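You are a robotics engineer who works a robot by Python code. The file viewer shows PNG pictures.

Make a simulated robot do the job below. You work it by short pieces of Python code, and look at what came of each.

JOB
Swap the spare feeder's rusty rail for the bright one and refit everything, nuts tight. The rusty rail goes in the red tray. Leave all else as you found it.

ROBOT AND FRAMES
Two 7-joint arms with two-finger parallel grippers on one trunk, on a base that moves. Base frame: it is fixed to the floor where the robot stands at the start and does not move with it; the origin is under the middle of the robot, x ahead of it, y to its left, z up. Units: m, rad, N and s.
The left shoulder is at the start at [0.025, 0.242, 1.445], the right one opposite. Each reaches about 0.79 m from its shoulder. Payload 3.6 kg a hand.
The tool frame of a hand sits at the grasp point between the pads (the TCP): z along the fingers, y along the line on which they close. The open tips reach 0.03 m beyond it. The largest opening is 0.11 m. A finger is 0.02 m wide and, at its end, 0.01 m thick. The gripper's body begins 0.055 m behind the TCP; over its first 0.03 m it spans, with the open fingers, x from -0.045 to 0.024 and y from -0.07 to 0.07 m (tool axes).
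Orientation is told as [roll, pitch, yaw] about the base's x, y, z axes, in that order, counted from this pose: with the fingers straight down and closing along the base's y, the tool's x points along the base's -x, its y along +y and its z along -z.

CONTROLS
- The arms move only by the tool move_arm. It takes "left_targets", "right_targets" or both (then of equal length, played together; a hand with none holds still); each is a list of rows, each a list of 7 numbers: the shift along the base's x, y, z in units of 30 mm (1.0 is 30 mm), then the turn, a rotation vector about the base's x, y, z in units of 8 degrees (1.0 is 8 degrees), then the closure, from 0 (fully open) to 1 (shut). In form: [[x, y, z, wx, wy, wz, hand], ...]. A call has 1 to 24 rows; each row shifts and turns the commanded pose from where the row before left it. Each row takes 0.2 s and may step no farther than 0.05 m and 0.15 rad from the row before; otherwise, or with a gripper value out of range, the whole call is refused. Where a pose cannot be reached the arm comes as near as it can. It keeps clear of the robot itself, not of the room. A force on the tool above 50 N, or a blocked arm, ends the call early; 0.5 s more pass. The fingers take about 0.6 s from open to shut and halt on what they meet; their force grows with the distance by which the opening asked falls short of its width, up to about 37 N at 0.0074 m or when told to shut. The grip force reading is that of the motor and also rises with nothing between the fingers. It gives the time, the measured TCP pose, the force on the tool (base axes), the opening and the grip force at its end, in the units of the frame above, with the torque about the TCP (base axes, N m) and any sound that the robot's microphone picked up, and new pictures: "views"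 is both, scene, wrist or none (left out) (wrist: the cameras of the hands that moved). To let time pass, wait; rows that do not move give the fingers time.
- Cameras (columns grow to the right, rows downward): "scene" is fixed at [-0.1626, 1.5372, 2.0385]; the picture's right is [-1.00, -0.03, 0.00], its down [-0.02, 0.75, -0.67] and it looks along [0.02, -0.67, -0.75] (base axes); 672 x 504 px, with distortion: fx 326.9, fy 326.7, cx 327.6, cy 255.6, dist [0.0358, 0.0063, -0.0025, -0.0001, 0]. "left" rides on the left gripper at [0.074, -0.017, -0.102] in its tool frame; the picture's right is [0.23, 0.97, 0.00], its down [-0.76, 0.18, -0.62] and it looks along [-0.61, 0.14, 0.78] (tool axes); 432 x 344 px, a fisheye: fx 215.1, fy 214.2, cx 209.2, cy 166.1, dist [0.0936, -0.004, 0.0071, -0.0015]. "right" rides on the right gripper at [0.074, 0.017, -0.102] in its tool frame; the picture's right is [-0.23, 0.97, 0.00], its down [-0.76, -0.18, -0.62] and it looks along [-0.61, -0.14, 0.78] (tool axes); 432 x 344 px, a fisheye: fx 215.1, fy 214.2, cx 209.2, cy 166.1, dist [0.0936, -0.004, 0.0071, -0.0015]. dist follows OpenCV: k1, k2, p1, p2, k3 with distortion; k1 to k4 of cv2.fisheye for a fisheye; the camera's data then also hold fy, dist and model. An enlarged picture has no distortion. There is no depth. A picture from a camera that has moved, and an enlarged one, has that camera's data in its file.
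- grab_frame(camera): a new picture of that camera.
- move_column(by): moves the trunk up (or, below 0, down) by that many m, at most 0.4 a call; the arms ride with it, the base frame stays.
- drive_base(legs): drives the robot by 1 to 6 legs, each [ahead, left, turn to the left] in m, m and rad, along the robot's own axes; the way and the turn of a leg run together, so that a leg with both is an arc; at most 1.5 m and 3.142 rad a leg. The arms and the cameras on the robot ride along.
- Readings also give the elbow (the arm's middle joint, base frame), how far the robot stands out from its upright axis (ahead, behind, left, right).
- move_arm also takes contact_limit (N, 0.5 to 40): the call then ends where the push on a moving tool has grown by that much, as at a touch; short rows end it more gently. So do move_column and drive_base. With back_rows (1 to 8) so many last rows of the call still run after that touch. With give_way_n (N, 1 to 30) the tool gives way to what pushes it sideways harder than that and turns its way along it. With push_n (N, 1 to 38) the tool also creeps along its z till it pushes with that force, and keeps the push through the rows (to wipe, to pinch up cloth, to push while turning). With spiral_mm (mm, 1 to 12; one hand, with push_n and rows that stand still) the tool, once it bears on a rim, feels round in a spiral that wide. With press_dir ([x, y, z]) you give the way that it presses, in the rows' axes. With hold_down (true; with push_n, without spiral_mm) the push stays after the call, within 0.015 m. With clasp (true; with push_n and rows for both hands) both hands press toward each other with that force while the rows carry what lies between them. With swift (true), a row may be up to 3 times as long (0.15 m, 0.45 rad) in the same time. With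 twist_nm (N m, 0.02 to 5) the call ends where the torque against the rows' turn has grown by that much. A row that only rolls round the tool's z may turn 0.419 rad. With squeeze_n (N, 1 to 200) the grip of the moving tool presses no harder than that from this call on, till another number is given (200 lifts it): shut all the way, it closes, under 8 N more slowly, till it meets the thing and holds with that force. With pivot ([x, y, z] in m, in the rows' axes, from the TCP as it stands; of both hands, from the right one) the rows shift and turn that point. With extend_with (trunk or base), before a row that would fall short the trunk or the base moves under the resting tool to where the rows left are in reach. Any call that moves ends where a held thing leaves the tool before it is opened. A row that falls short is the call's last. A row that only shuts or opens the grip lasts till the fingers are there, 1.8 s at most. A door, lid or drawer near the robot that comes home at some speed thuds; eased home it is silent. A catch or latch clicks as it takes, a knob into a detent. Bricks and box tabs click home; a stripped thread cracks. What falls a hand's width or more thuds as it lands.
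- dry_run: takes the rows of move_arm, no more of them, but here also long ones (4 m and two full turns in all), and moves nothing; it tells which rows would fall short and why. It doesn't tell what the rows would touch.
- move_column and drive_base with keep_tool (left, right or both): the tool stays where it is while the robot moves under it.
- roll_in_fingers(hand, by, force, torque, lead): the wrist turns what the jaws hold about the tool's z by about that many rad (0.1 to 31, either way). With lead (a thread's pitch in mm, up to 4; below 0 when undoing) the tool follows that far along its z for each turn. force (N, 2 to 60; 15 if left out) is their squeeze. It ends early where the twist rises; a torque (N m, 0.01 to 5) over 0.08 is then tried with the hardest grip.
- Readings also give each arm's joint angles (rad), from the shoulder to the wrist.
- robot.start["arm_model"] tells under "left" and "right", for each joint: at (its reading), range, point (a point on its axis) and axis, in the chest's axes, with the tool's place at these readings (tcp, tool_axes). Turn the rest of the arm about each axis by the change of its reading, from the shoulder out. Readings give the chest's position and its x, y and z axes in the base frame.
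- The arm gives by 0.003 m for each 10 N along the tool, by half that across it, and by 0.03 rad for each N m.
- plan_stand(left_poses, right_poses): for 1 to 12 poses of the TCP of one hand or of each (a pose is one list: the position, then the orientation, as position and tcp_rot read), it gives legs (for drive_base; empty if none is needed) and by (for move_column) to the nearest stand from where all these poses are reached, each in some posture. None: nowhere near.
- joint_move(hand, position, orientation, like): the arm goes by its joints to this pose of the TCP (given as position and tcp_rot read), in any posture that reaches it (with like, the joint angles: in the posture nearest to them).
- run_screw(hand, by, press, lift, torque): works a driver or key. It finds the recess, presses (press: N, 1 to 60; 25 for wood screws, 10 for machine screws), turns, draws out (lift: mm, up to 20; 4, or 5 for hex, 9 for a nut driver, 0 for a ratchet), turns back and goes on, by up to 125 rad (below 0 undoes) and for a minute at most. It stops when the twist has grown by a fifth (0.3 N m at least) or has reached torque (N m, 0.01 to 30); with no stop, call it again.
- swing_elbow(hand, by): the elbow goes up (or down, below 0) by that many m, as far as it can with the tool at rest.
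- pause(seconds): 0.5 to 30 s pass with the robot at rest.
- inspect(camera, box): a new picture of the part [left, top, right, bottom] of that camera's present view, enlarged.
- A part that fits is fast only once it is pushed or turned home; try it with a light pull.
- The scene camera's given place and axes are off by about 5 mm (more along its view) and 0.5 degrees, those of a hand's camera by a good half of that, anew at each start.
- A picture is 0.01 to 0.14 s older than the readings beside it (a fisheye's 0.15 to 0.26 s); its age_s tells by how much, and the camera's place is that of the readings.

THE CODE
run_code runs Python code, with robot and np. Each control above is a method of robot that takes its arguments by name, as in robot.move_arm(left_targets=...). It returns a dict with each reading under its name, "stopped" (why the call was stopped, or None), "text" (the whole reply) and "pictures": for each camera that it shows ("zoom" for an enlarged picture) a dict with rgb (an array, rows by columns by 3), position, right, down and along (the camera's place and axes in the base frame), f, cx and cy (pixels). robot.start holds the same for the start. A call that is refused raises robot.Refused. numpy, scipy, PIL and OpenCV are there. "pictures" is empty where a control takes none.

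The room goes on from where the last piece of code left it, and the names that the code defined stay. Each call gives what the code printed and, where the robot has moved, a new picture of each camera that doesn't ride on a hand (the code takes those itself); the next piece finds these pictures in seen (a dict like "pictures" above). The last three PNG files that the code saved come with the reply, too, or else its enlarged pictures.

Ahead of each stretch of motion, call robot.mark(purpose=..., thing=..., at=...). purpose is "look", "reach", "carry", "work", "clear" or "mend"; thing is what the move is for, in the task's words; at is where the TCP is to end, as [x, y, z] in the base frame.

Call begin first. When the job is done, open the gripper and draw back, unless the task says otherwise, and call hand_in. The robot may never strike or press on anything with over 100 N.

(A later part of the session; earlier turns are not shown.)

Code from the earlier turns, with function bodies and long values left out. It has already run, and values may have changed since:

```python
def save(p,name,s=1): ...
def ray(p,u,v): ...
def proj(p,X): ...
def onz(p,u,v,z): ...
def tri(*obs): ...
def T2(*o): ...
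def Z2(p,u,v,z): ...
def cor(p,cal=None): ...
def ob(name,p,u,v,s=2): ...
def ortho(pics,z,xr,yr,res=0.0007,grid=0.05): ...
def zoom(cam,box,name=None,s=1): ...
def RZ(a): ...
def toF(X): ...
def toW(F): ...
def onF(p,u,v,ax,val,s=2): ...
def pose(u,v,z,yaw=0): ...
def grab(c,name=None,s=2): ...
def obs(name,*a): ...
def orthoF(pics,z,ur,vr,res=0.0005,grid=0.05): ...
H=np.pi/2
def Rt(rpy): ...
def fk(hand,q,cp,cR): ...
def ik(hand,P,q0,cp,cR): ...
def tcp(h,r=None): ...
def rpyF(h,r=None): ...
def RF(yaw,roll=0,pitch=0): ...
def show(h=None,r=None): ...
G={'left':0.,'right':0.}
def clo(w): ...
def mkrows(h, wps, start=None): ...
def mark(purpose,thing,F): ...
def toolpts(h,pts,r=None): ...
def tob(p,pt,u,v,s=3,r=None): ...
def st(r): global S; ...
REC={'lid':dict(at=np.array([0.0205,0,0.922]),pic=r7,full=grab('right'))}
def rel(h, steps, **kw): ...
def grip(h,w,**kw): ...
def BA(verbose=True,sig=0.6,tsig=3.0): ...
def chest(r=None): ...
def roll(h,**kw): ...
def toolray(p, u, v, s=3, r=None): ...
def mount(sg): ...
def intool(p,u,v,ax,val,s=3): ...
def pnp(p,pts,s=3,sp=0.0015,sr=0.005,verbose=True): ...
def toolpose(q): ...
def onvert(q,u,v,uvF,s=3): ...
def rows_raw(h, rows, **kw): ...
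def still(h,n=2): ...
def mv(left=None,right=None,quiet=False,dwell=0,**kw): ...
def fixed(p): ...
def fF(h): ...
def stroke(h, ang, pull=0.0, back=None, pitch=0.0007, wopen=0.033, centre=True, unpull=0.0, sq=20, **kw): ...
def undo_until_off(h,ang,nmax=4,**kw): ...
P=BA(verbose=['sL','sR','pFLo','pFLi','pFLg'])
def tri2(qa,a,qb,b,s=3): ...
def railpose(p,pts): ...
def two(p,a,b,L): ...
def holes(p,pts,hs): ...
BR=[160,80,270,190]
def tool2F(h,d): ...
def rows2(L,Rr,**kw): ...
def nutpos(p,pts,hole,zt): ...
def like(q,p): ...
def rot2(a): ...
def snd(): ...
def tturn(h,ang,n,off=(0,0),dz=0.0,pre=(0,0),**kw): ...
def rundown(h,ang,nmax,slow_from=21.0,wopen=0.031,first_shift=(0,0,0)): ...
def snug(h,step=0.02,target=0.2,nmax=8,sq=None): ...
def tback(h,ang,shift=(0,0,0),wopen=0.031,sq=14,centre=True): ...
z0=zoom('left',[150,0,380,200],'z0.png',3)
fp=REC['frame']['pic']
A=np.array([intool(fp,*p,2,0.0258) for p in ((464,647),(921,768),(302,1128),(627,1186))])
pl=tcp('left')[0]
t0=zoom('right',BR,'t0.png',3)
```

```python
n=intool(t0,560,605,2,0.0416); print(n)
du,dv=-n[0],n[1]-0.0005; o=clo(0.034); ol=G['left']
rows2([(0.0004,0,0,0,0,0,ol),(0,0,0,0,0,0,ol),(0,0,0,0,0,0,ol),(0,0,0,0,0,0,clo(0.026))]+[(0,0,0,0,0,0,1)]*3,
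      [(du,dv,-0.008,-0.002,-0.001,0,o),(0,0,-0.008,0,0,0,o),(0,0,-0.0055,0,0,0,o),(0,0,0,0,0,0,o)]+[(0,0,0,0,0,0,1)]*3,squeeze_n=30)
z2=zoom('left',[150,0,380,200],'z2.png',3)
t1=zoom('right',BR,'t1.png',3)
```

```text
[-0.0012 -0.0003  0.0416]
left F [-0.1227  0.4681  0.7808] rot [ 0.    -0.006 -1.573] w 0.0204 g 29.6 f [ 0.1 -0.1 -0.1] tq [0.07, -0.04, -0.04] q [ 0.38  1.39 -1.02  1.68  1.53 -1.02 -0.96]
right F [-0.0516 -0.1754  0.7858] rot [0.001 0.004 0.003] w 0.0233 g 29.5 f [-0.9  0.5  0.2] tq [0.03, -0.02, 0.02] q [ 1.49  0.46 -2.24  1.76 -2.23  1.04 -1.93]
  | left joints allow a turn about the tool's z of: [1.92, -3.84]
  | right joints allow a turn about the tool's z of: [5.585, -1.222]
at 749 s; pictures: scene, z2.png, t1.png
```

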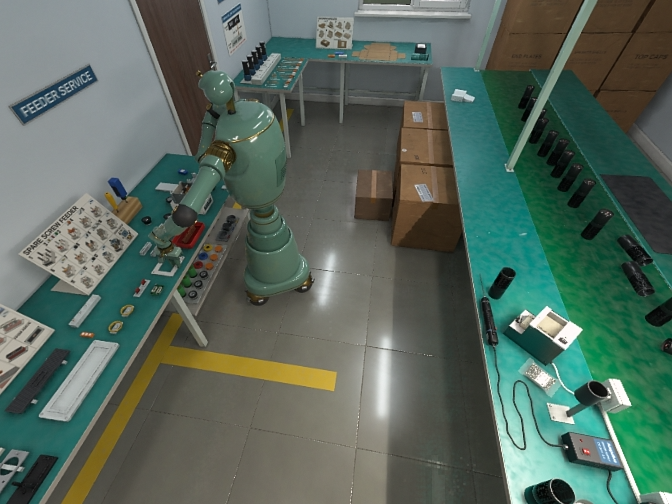

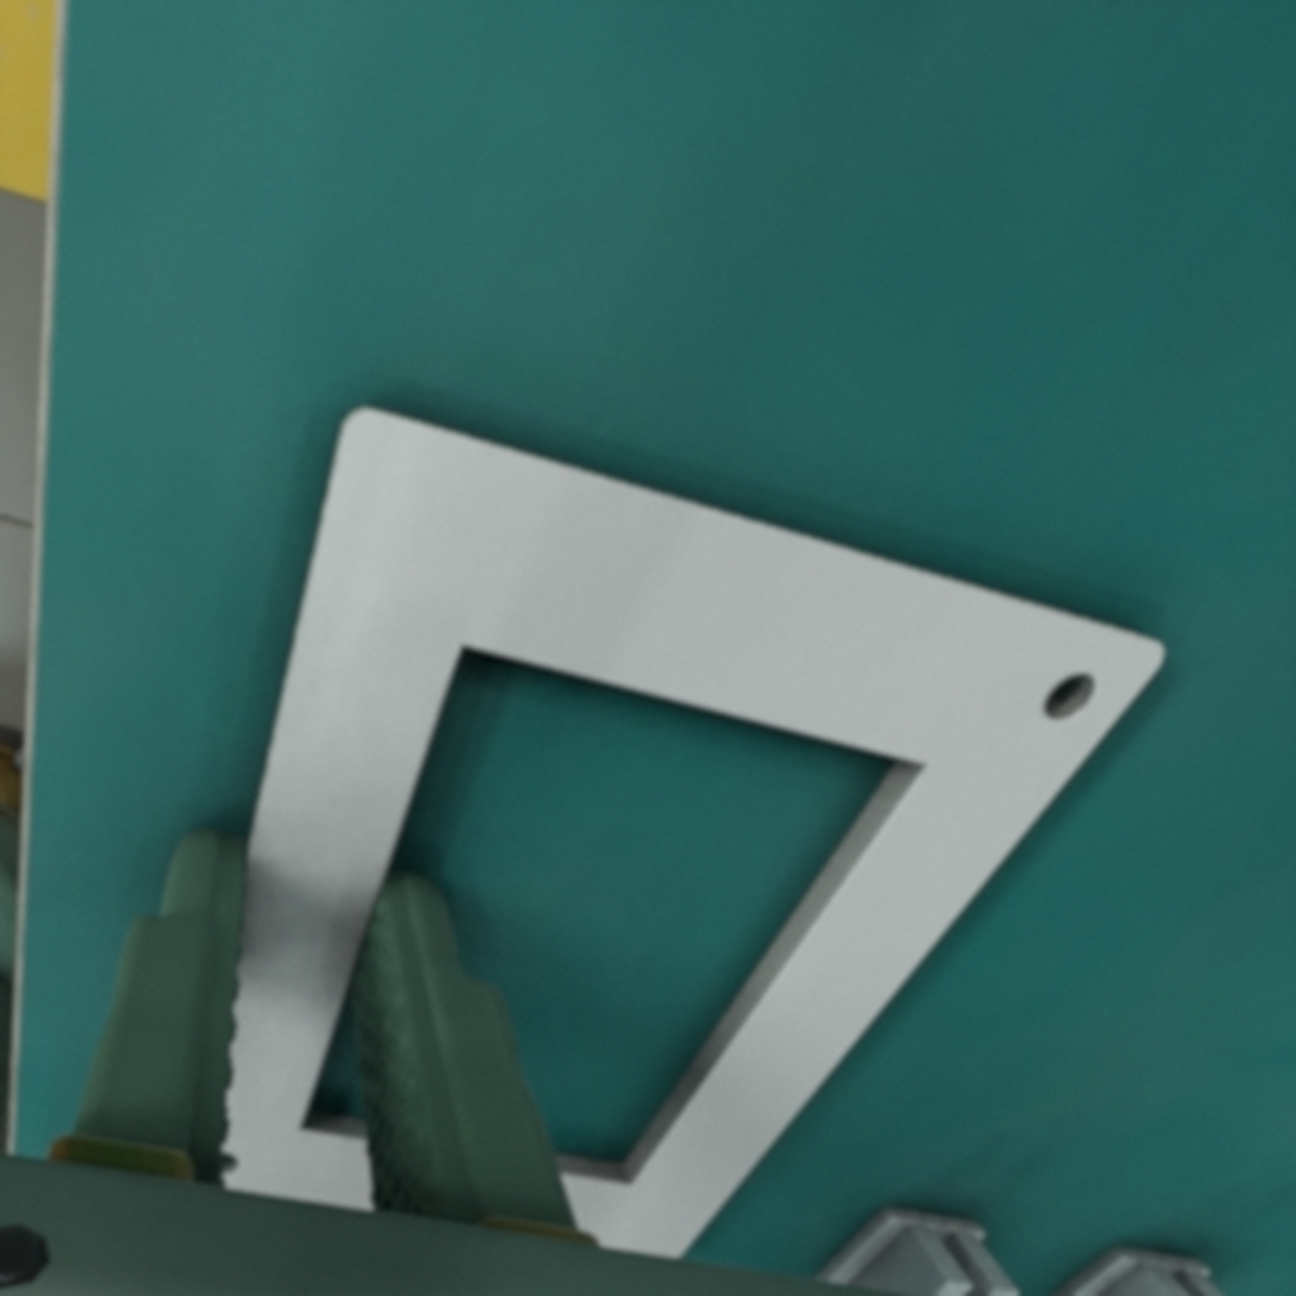

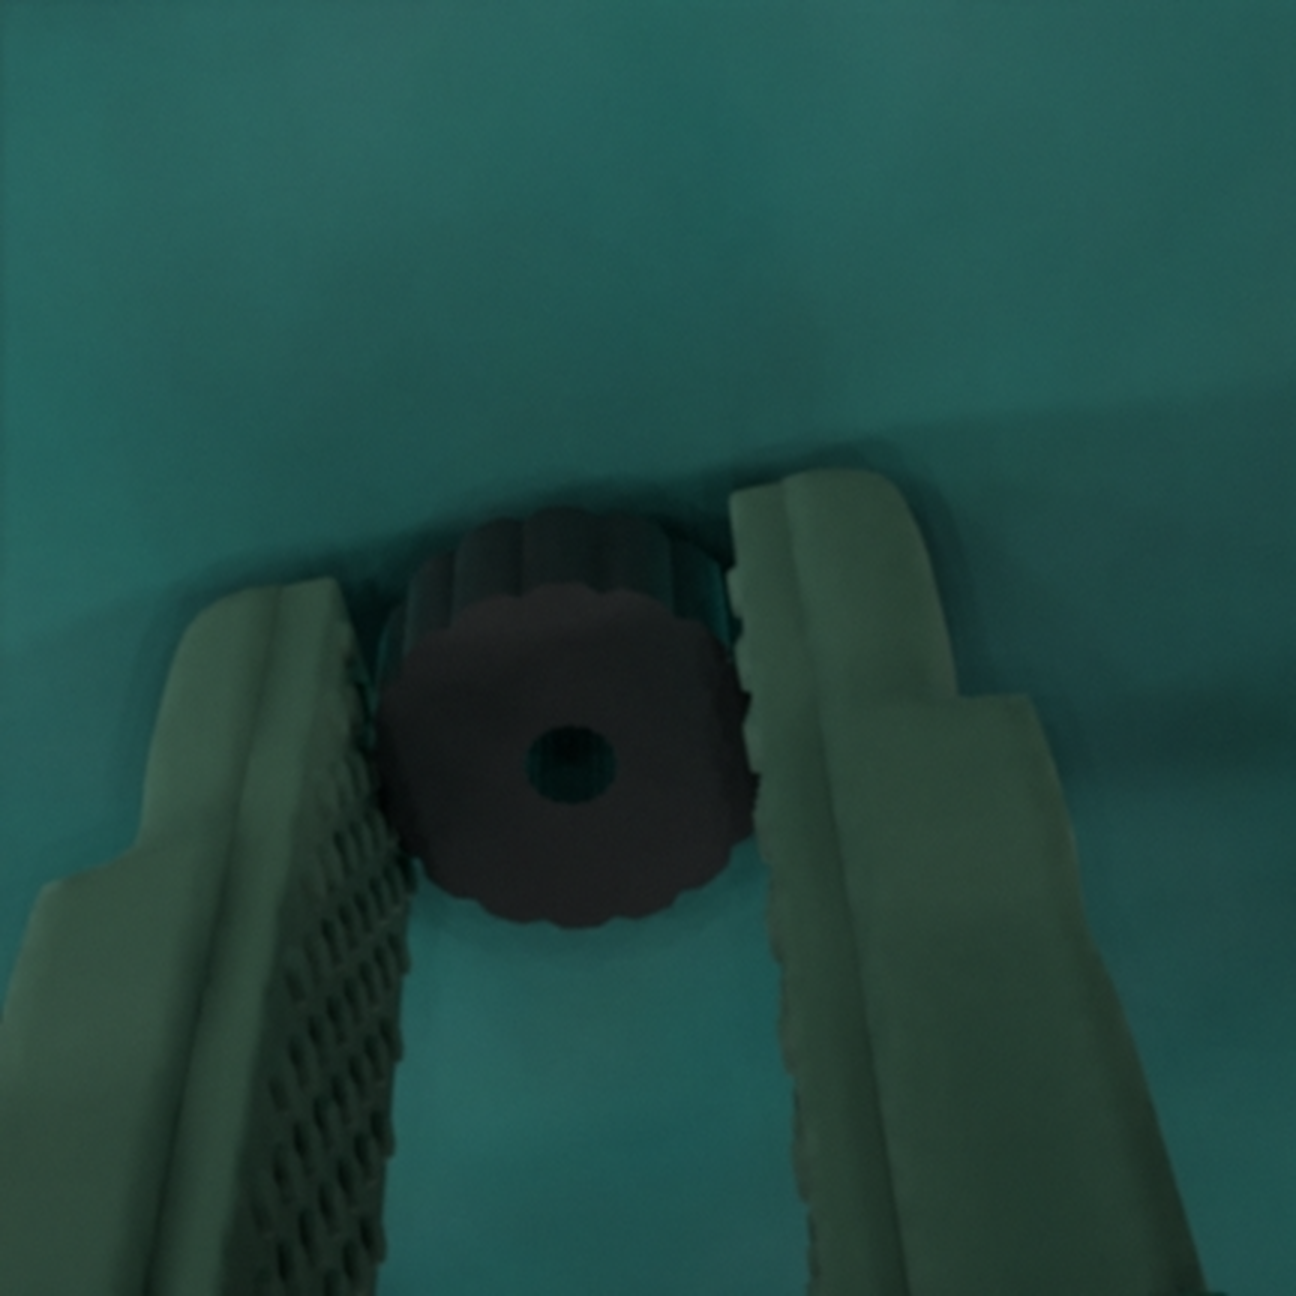

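```python
mark('carry','top frame',(-0.0255,0,0.9113))
mv(left=[(None,None,0.81,None,None,0.015),(-0.11,0.42,0.87,None,None,0.03),(-0.06,0.2,0.955,None,None,0.035),(-0.0255,0.0,0.96,-H,None,0.03),(-0.0255,0.0,0.935,None,None,0.0125)],
   right=[(None,None,0.83,None,None,0.02),(-0.04,-0.21,0.95,0.0,None,0.02)],dwell=2)
z3=zoom('left',[150,0,380,200],'z3.png',3)
t2=grab('right','t2.png',3)
```

```text
left F [-0.0268 -0.0012  0.9327] rot [ 0.    -0.002 -1.572] w 0.0204 g 29.2 f [ 0.7 -0.5 -0.8] tq [0.02, 0.05, 0.03] q [ 1.13  0.29 -1.3   1.79  1.84 -2.19  0.58]
right F [-0.0382 -0.2118  0.9476] rot [ 0.002 -0.007 -0.005] w 0.0233 g 28.8 f [ 0.2 -0.7 -0.7] tq [-0.05, -0.01, -0.01] q [ 1.91  0.69 -2.2   2.08 -2.    1.25 -2.13]
  | left joints allow a turn about the tool's z of: [3.84, -2.443]
  | right joints allow a turn about the tool's z of: [5.76, -0.873]
at 754 s; pictures: scene, z3.png, t2.png
```

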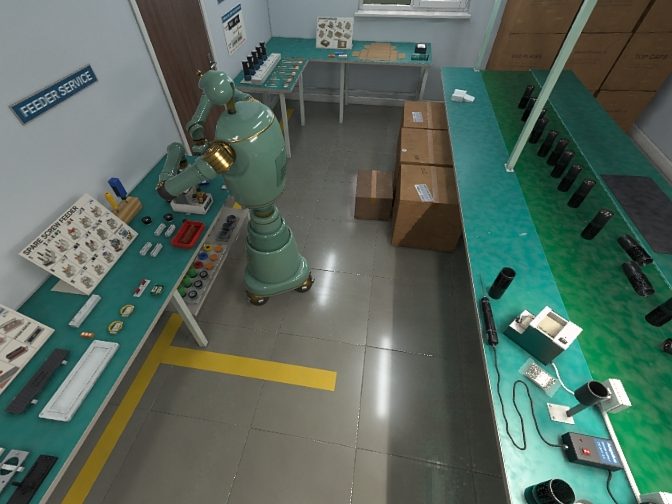

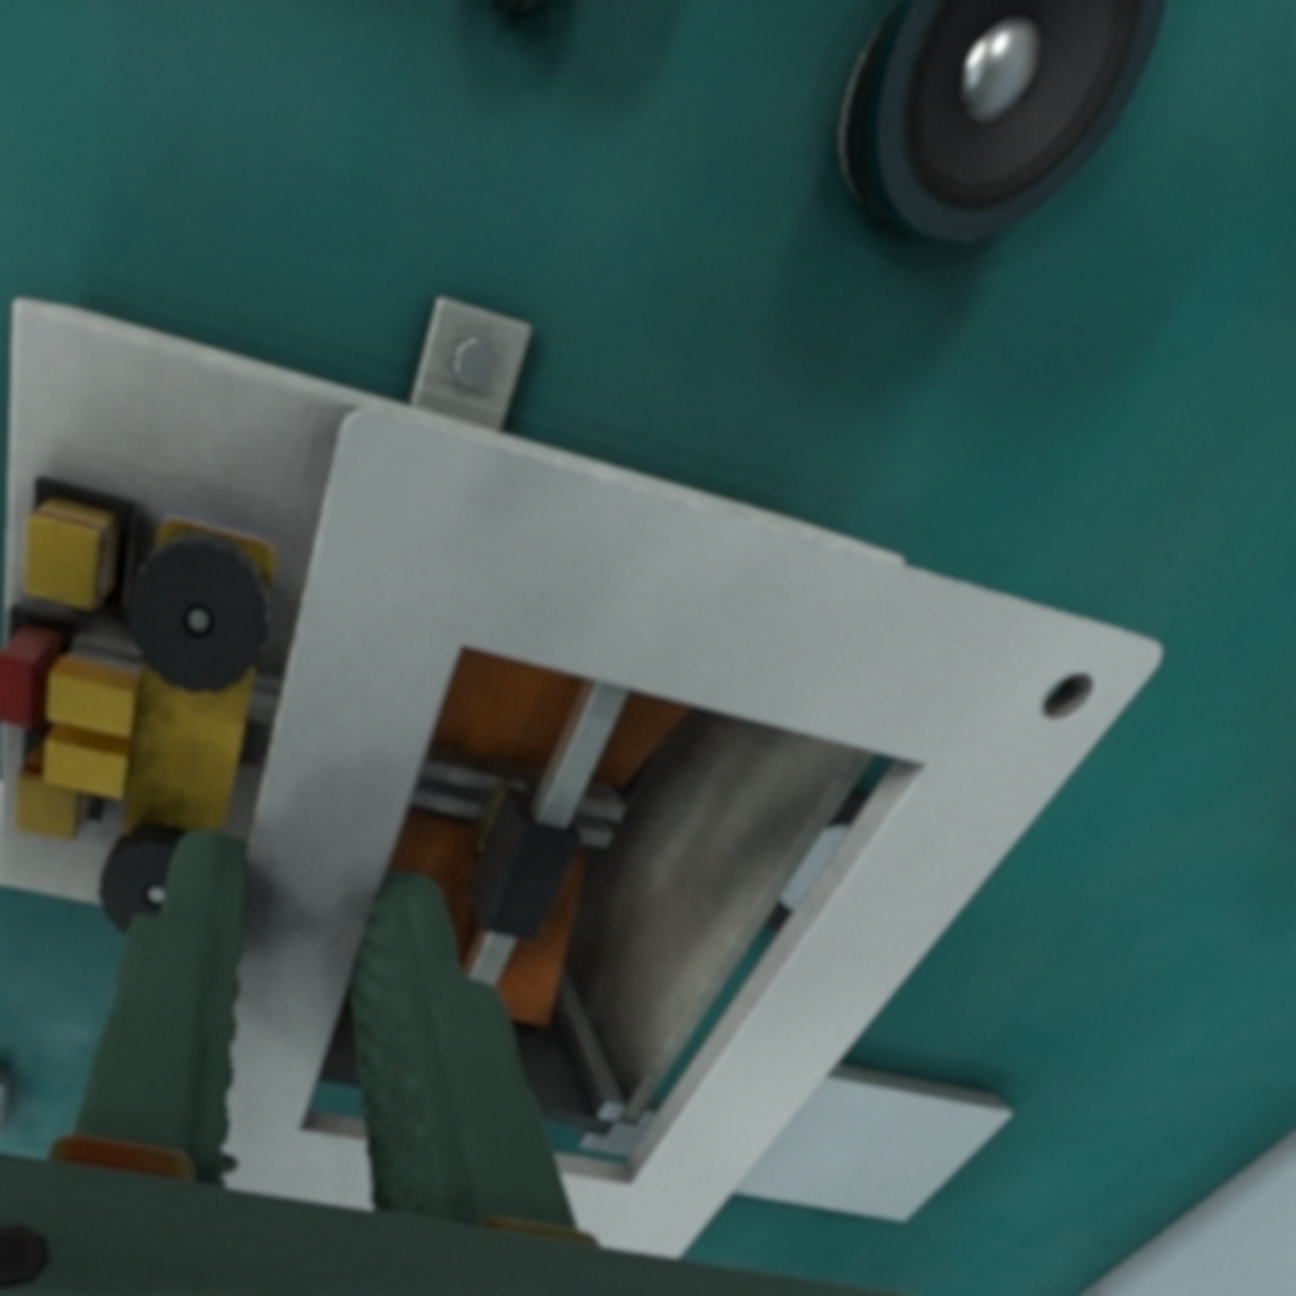

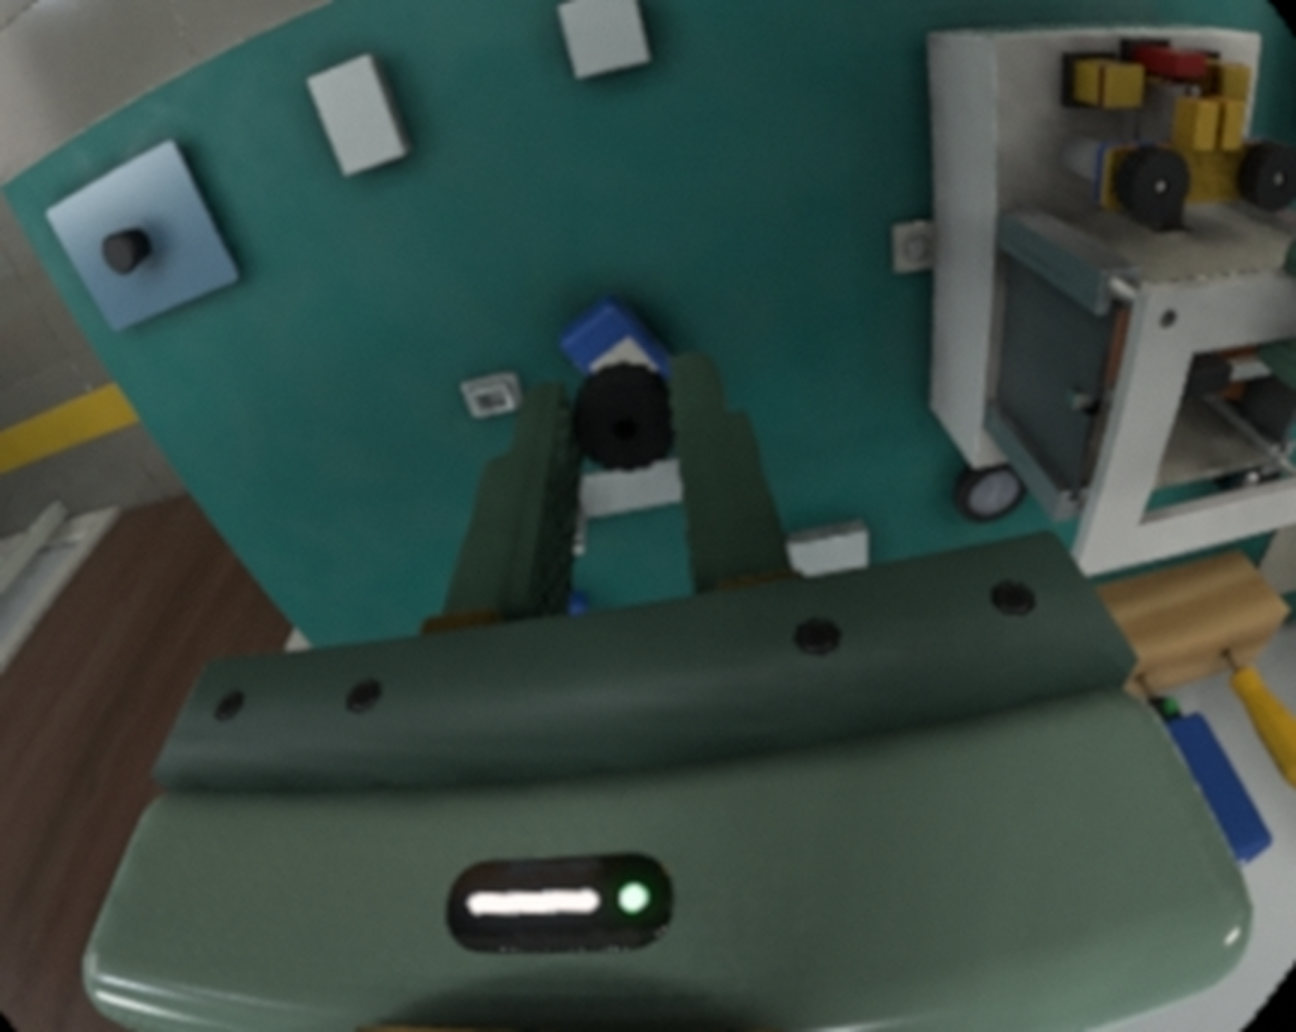

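```python
qf=pnp(fp,[('tabL',485,370),('sL',183,657),('studB',1124,717),('opFL',464,647),('opBL',921,768),('opFR',302,1128),('opBR',627,1186)]); tf,ef=toolpose(qf); print(tf,ef)
W1=onF(qf,1038,1155,2,0.76,3); W2=onF(qf,922,1263,2,0.76,3); print(W1,W2)
qz=pnp(z3,[('bt2',14,300),('tabL',473,361),('sL',199,620),('sR',157,895),('btBL',905,558),(W1,1013,1112),(W2,906,1220)]); tz,ez=toolpose(qz); print(tz,ez)
zt=tz[2]-0.0256
print('holeB',np.round(onF(qz,1068,696,2,zt,3),4),'stud',toF(P['studB']),'holeF',np.round(onF(qz,224,1164,2,zt,3),4),'stud',toF(P['studF']))
print('opening',[np.round(onF(qz,*p,2,zt,3)[:2],4) for p in ((463,646),(924,765),(301,1127),(631,1184))])
print('ref    ',[np.round(toF(P[n])[:2],4) for n in ('opFL','opBL','opFR','opBR')])
t3=zoom('right',[355,75,415,135],'t3.png',3)
```

```text
pnp res [0.4 0.3 1.5 0.5 0.8 0.7 1.6] d [ 1.  -1.7  0.2  0.4  0.6  0.1]
[-0.0265 -0.0013  0.9106] [-0.0029  0.0002 -1.568 ]
[ 0.3032 -0.1064  0.76  ] [ 0.3036 -0.1763  0.76  ]
pnp res [0.2 0.3 0.2 0.3 0.5 0.3 0.3] d [ 3.2 -2.4  3.   1.6  0.1  0.4]
[-0.0276 -0.0023  0.9322] [-0.0007  0.0006 -1.5767]
holeB [0.0666 0.0554 0.9066] stud [0.067  0.0572 0.8948] holeF [-0.0298 -0.0595  0.9066] stud [-0.0287 -0.0573  0.8946]
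opening [array([-0.0161,  0.0432]), array([0.0537, 0.0427]), array([-0.017 , -0.0462]), array([ 0.0527, -0.0469])]
ref     [array([-0.0155,  0.0445]), array([0.0536, 0.0444]), array([-0.0158, -0.0448]), array([ 0.0538, -0.0449])]
at 754 s; pictures: t3.png
```

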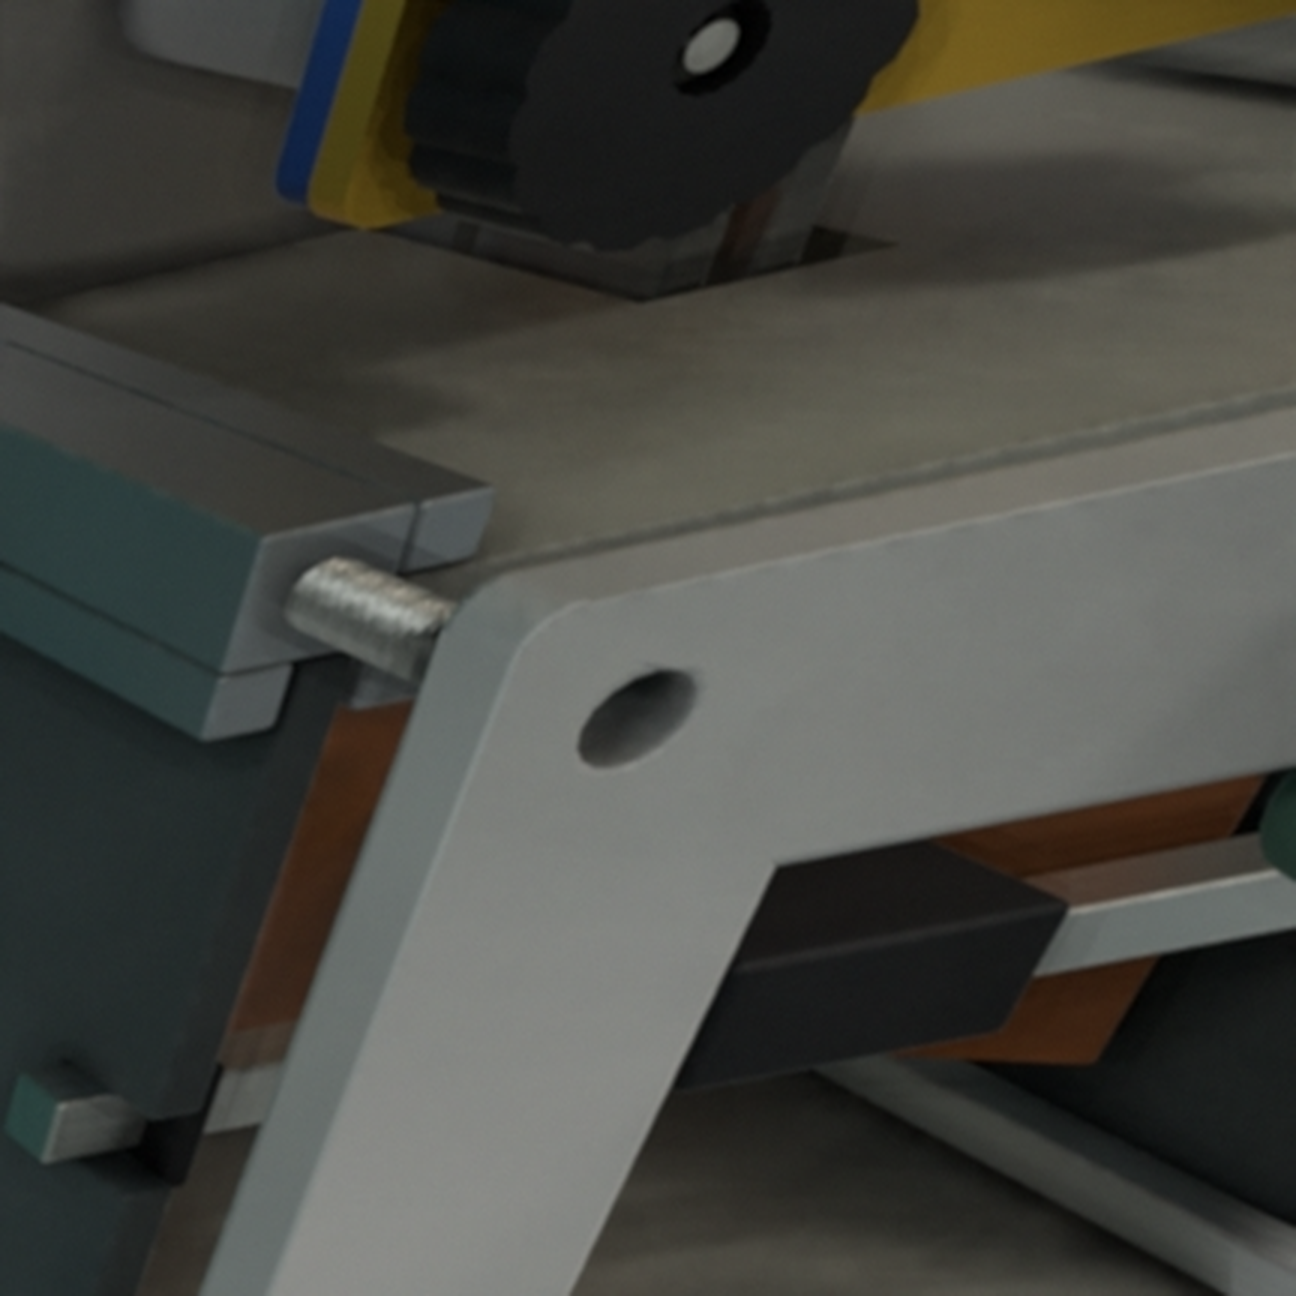

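```python
qt=pnp(t3,[('sR',711,46),((-0.0325,-0.0475,0.880),494,487),((-0.0326,-0.0620,0.880),261,540),((-0.0285,-0.0573,0.880),322,594)])
print('holeF from right',np.round(onF(qt,638,719,2,zt,3),4))
rows_raw('left',[(0.0004,0.0008,-0.002,0,0,0.0025,1)]*2+still('left',2),contact_limit=2.5)
z4=zoom('left',[150,0,380,200],'z4.png',3); t4=zoom('right',[355,75,415,135],'t4.png',3)
```

```text
pnp res [1.3 2.7 1.3 2.8] d [-4.  -1.  -7.8  2.8 -0.1 -0.6]
holeF from right [-0.0287 -0.0565  0.9066]
left F [-0.0249  0.0016  0.9299] rot [ 0.    -0.002 -1.572] w 0.0204 g 29.4 f [ 0.2 -0.2 -0.3] tq [0.02, 0.07, 0.02] q [ 1.12  0.3  -1.3   1.78  1.83 -2.19  0.56]
  | left joints allow a turn about the tool's z of: [3.84, -2.443]
at 755 s; pictures: scene, z4.png, t4.png
```

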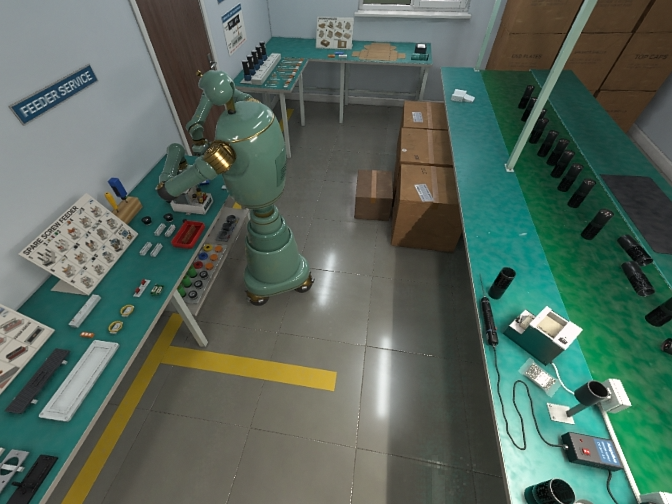

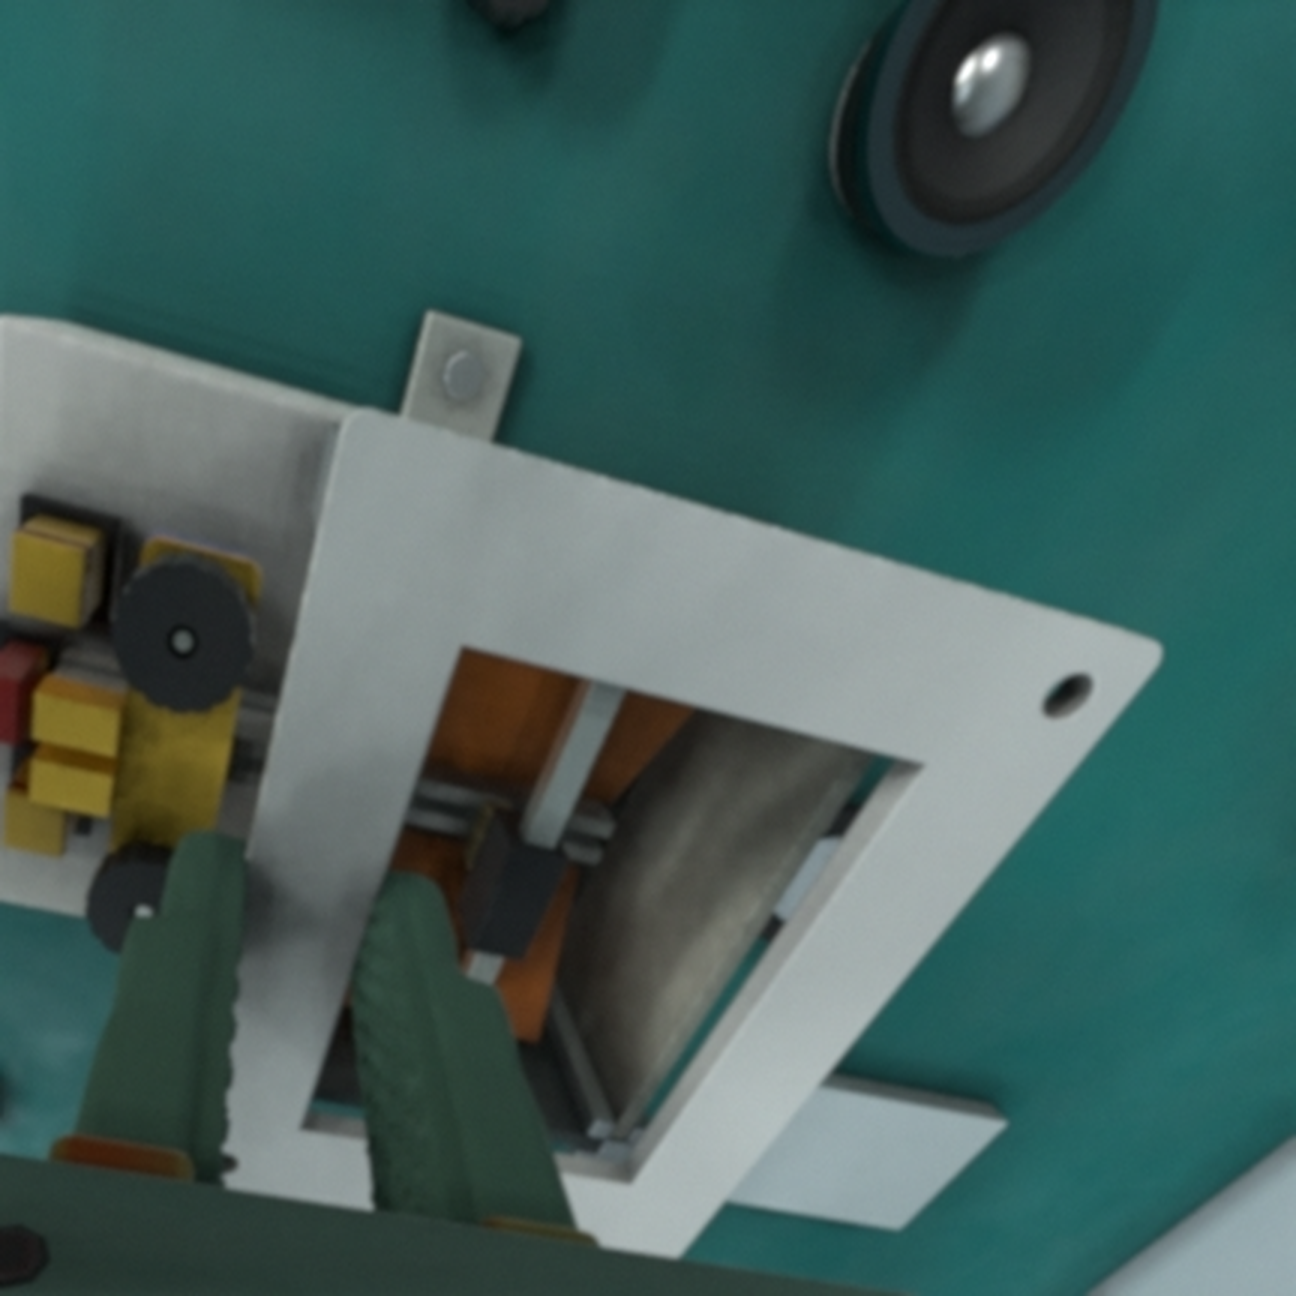

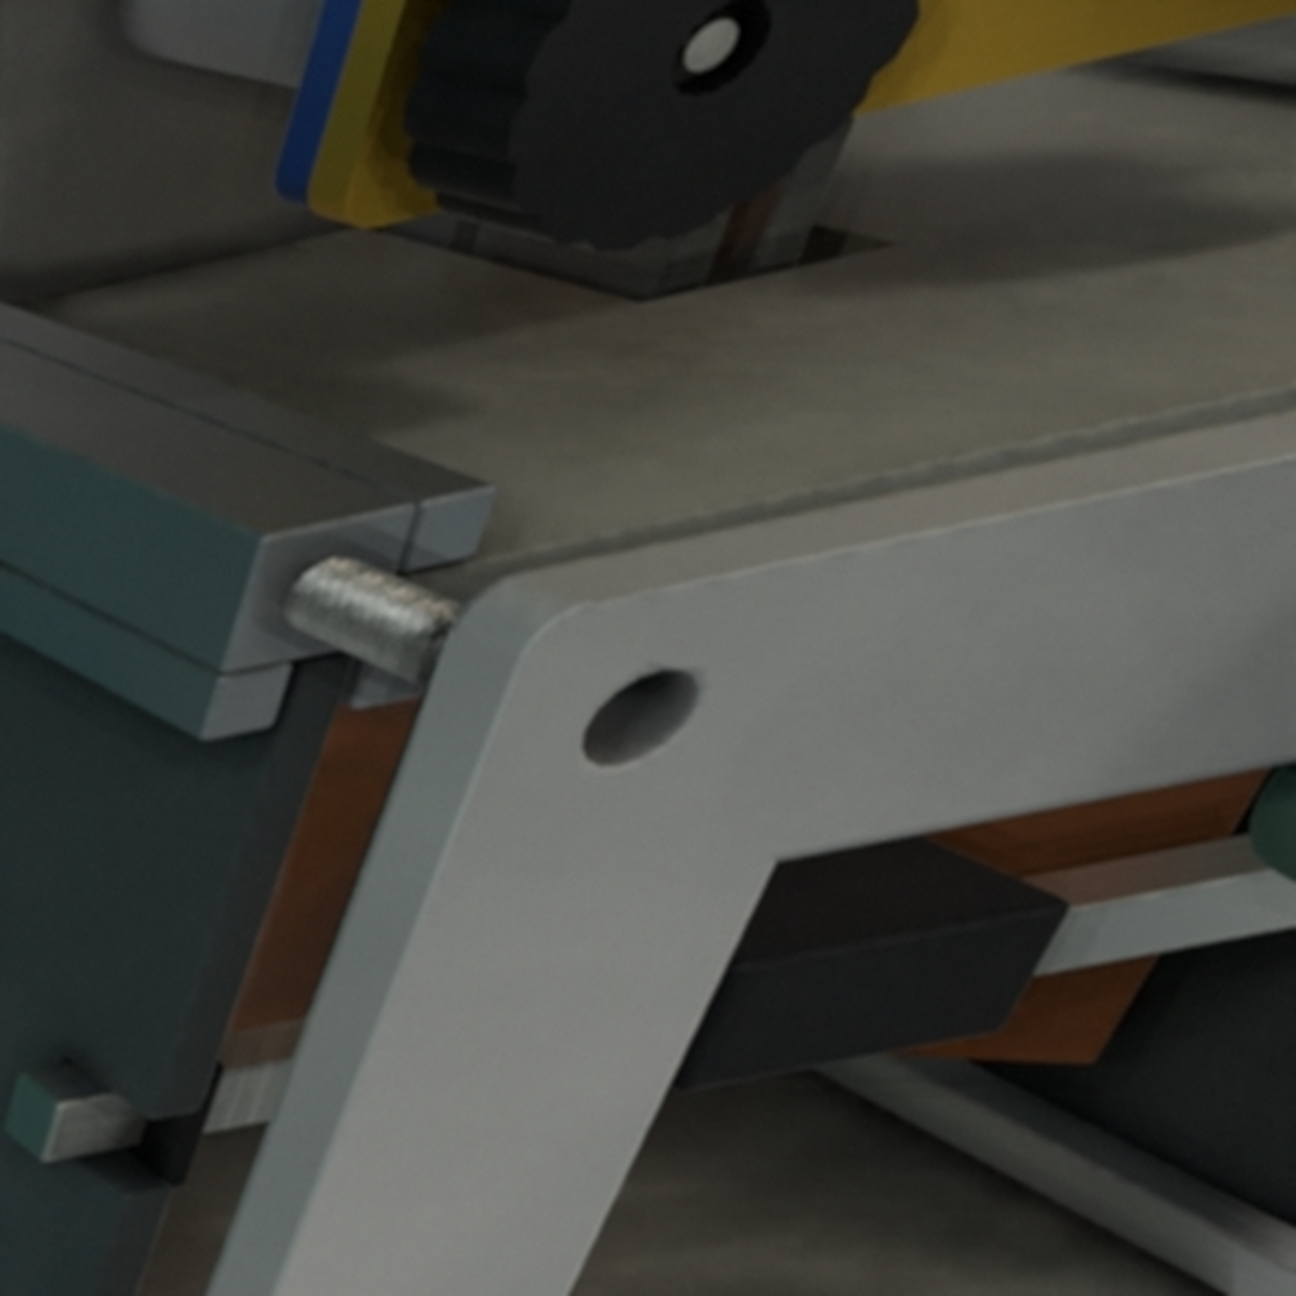

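```python
qz=pnp(z4,[('bt2',-1,316),('tabL',463,376),('sL',182,640),('sR',144,914),(W1,1007,1122),(W2,901,1230)]); tz,ez=toolpose(qz); print(tz,ez)
zt=tz[2]-0.0256
print('holeB',np.round(onF(qz,1068,696,2,zt,3),4),'holeF',np.round(onF(qz,224,1164,2,zt,3),4))
print('opening',[np.round(onF(qz,*p,2,zt,3)[:2],4) for p in ((463,646),(924,765),(301,1127),(631,1184))])
t5=zoom('right',[300,0,432,180],'t5.png',3)
qt=pnp(t4,[('sR',711,46),((-0.0325,-0.0475,0.880),494,487),((-0.0326,-0.0620,0.880),261,540),((-0.0285,-0.0573,0.880),322,594)])
print('tri holeF',tri2(qz,(224,1164),qt,(640,718)),'opFR',tri2(qz,(301,1127),qt,(778,862)))
print('raw: base',np.round(onF(t4,322,594,2,0.88,3),4),'corner',np.round(onF(t4,261,540,2,0.88,3),4),np.round(onF(t4,494,487,2,0.88,3),4),'hole',np.round(onF(t4,640,718,2,zt,3),4))
```

```text
pnp res [0.1 0.3 0.4 0.3 0.3 0.4] d [ 2.1 -2.6  2.4 -0.   0.1 -0.1]
[-0.0255  0.0008  0.9286] [-0.0009  0.0003 -1.5753]
holeB [0.0686 0.0587 0.903 ] holeF [-0.0276 -0.0564  0.903 ]
opening [array([-0.0141,  0.0463]), array([0.0557, 0.046 ]), array([-0.0149, -0.0431]), array([ 0.0548, -0.0436])]
pnp res [1.3 2.7 1.3 2.8] d [-4.  -1.  -7.7  2.8 -0.1 -0.6]
tri holeF [-0.0278 -0.0547  0.9047] opFR [-0.0151 -0.0418  0.9044]
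raw: base [-0.0277 -0.059   0.88  ] corner [-0.0327 -0.0643  0.88  ] [-0.0329 -0.0498  0.88  ] hole [-0.0264 -0.0552  0.903 ]
at 755 s; pictures: t5.png
```

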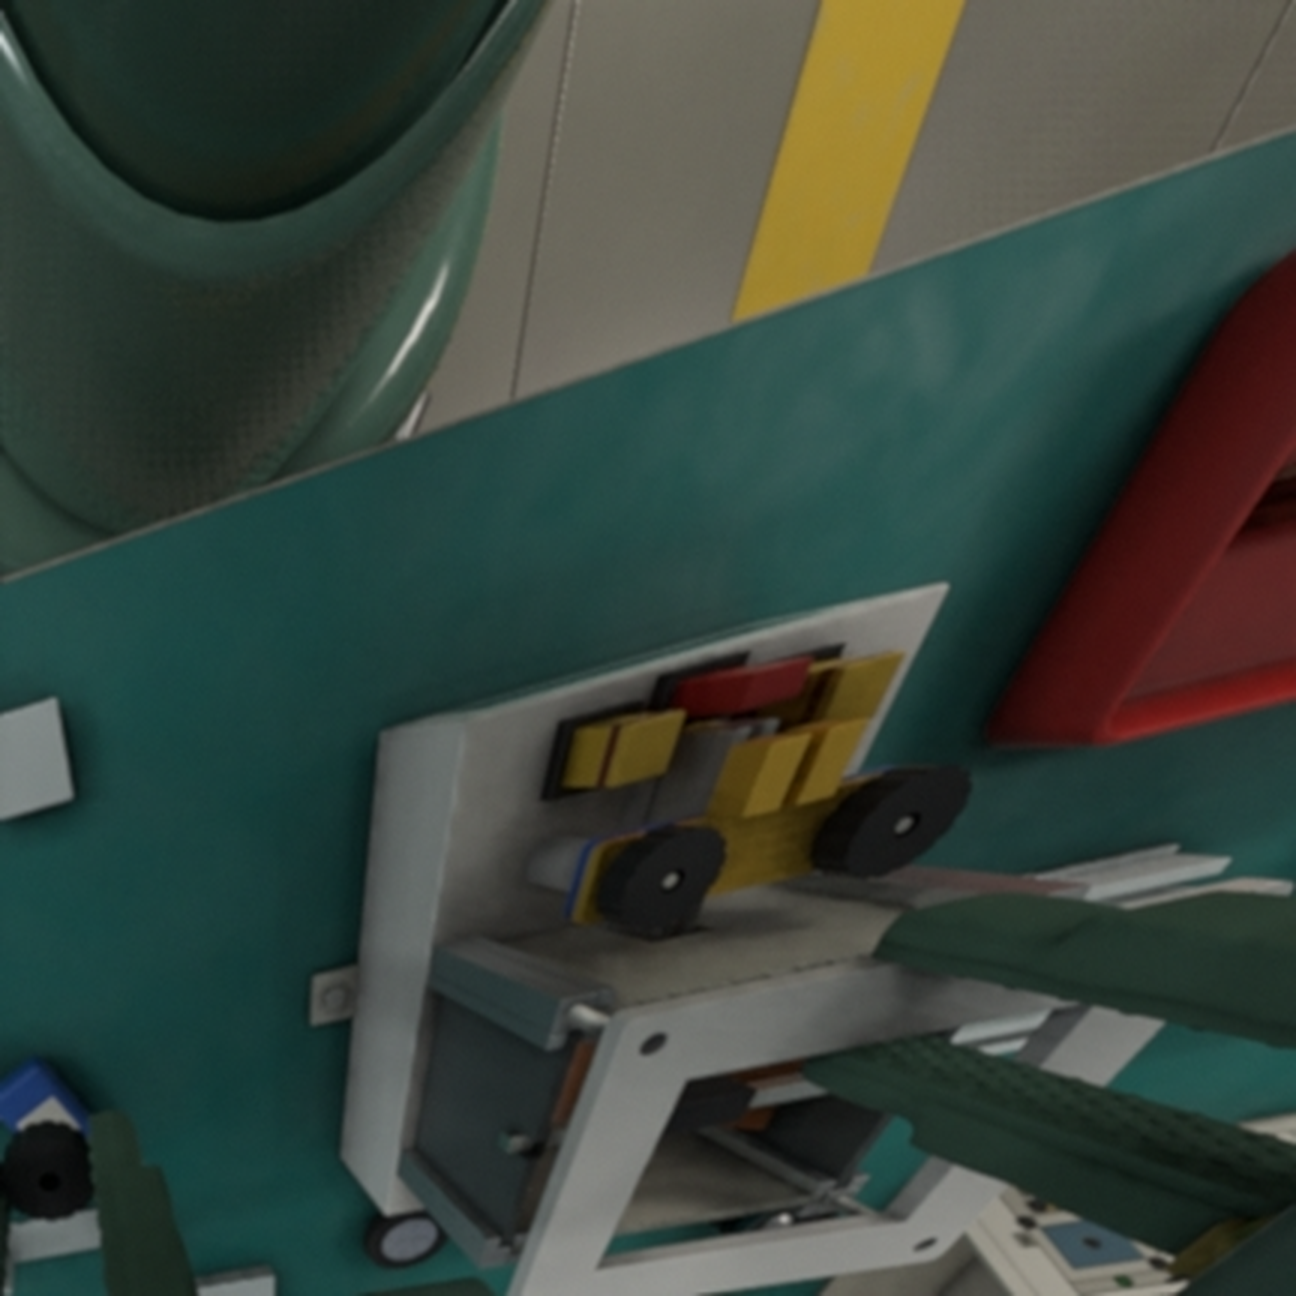

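```python
rows_raw('left',[(-0.0015,-0.002,-0.0018,0,0,0.004,1)]+still('left',2))
z5=zoom('left',[150,0,380,200],'z5.png',3); t6=zoom('right',[355,75,415,135],'t6.png',3)
```

```text
left F [-0.0272  0.0015  0.9278] rot [-0.003 -0.001 -1.561] w 0.0204 g 29.6 f [ 0.1 -0.2 -1.6] tq [0.0, 0.07, 0.05] q [ 1.12  0.3  -1.3   1.78  1.83 -2.18  0.57]
  | left joints allow a turn about the tool's z of: [3.84, -2.443]
at 756 s; pictures: scene, z5.png, t6.png
```

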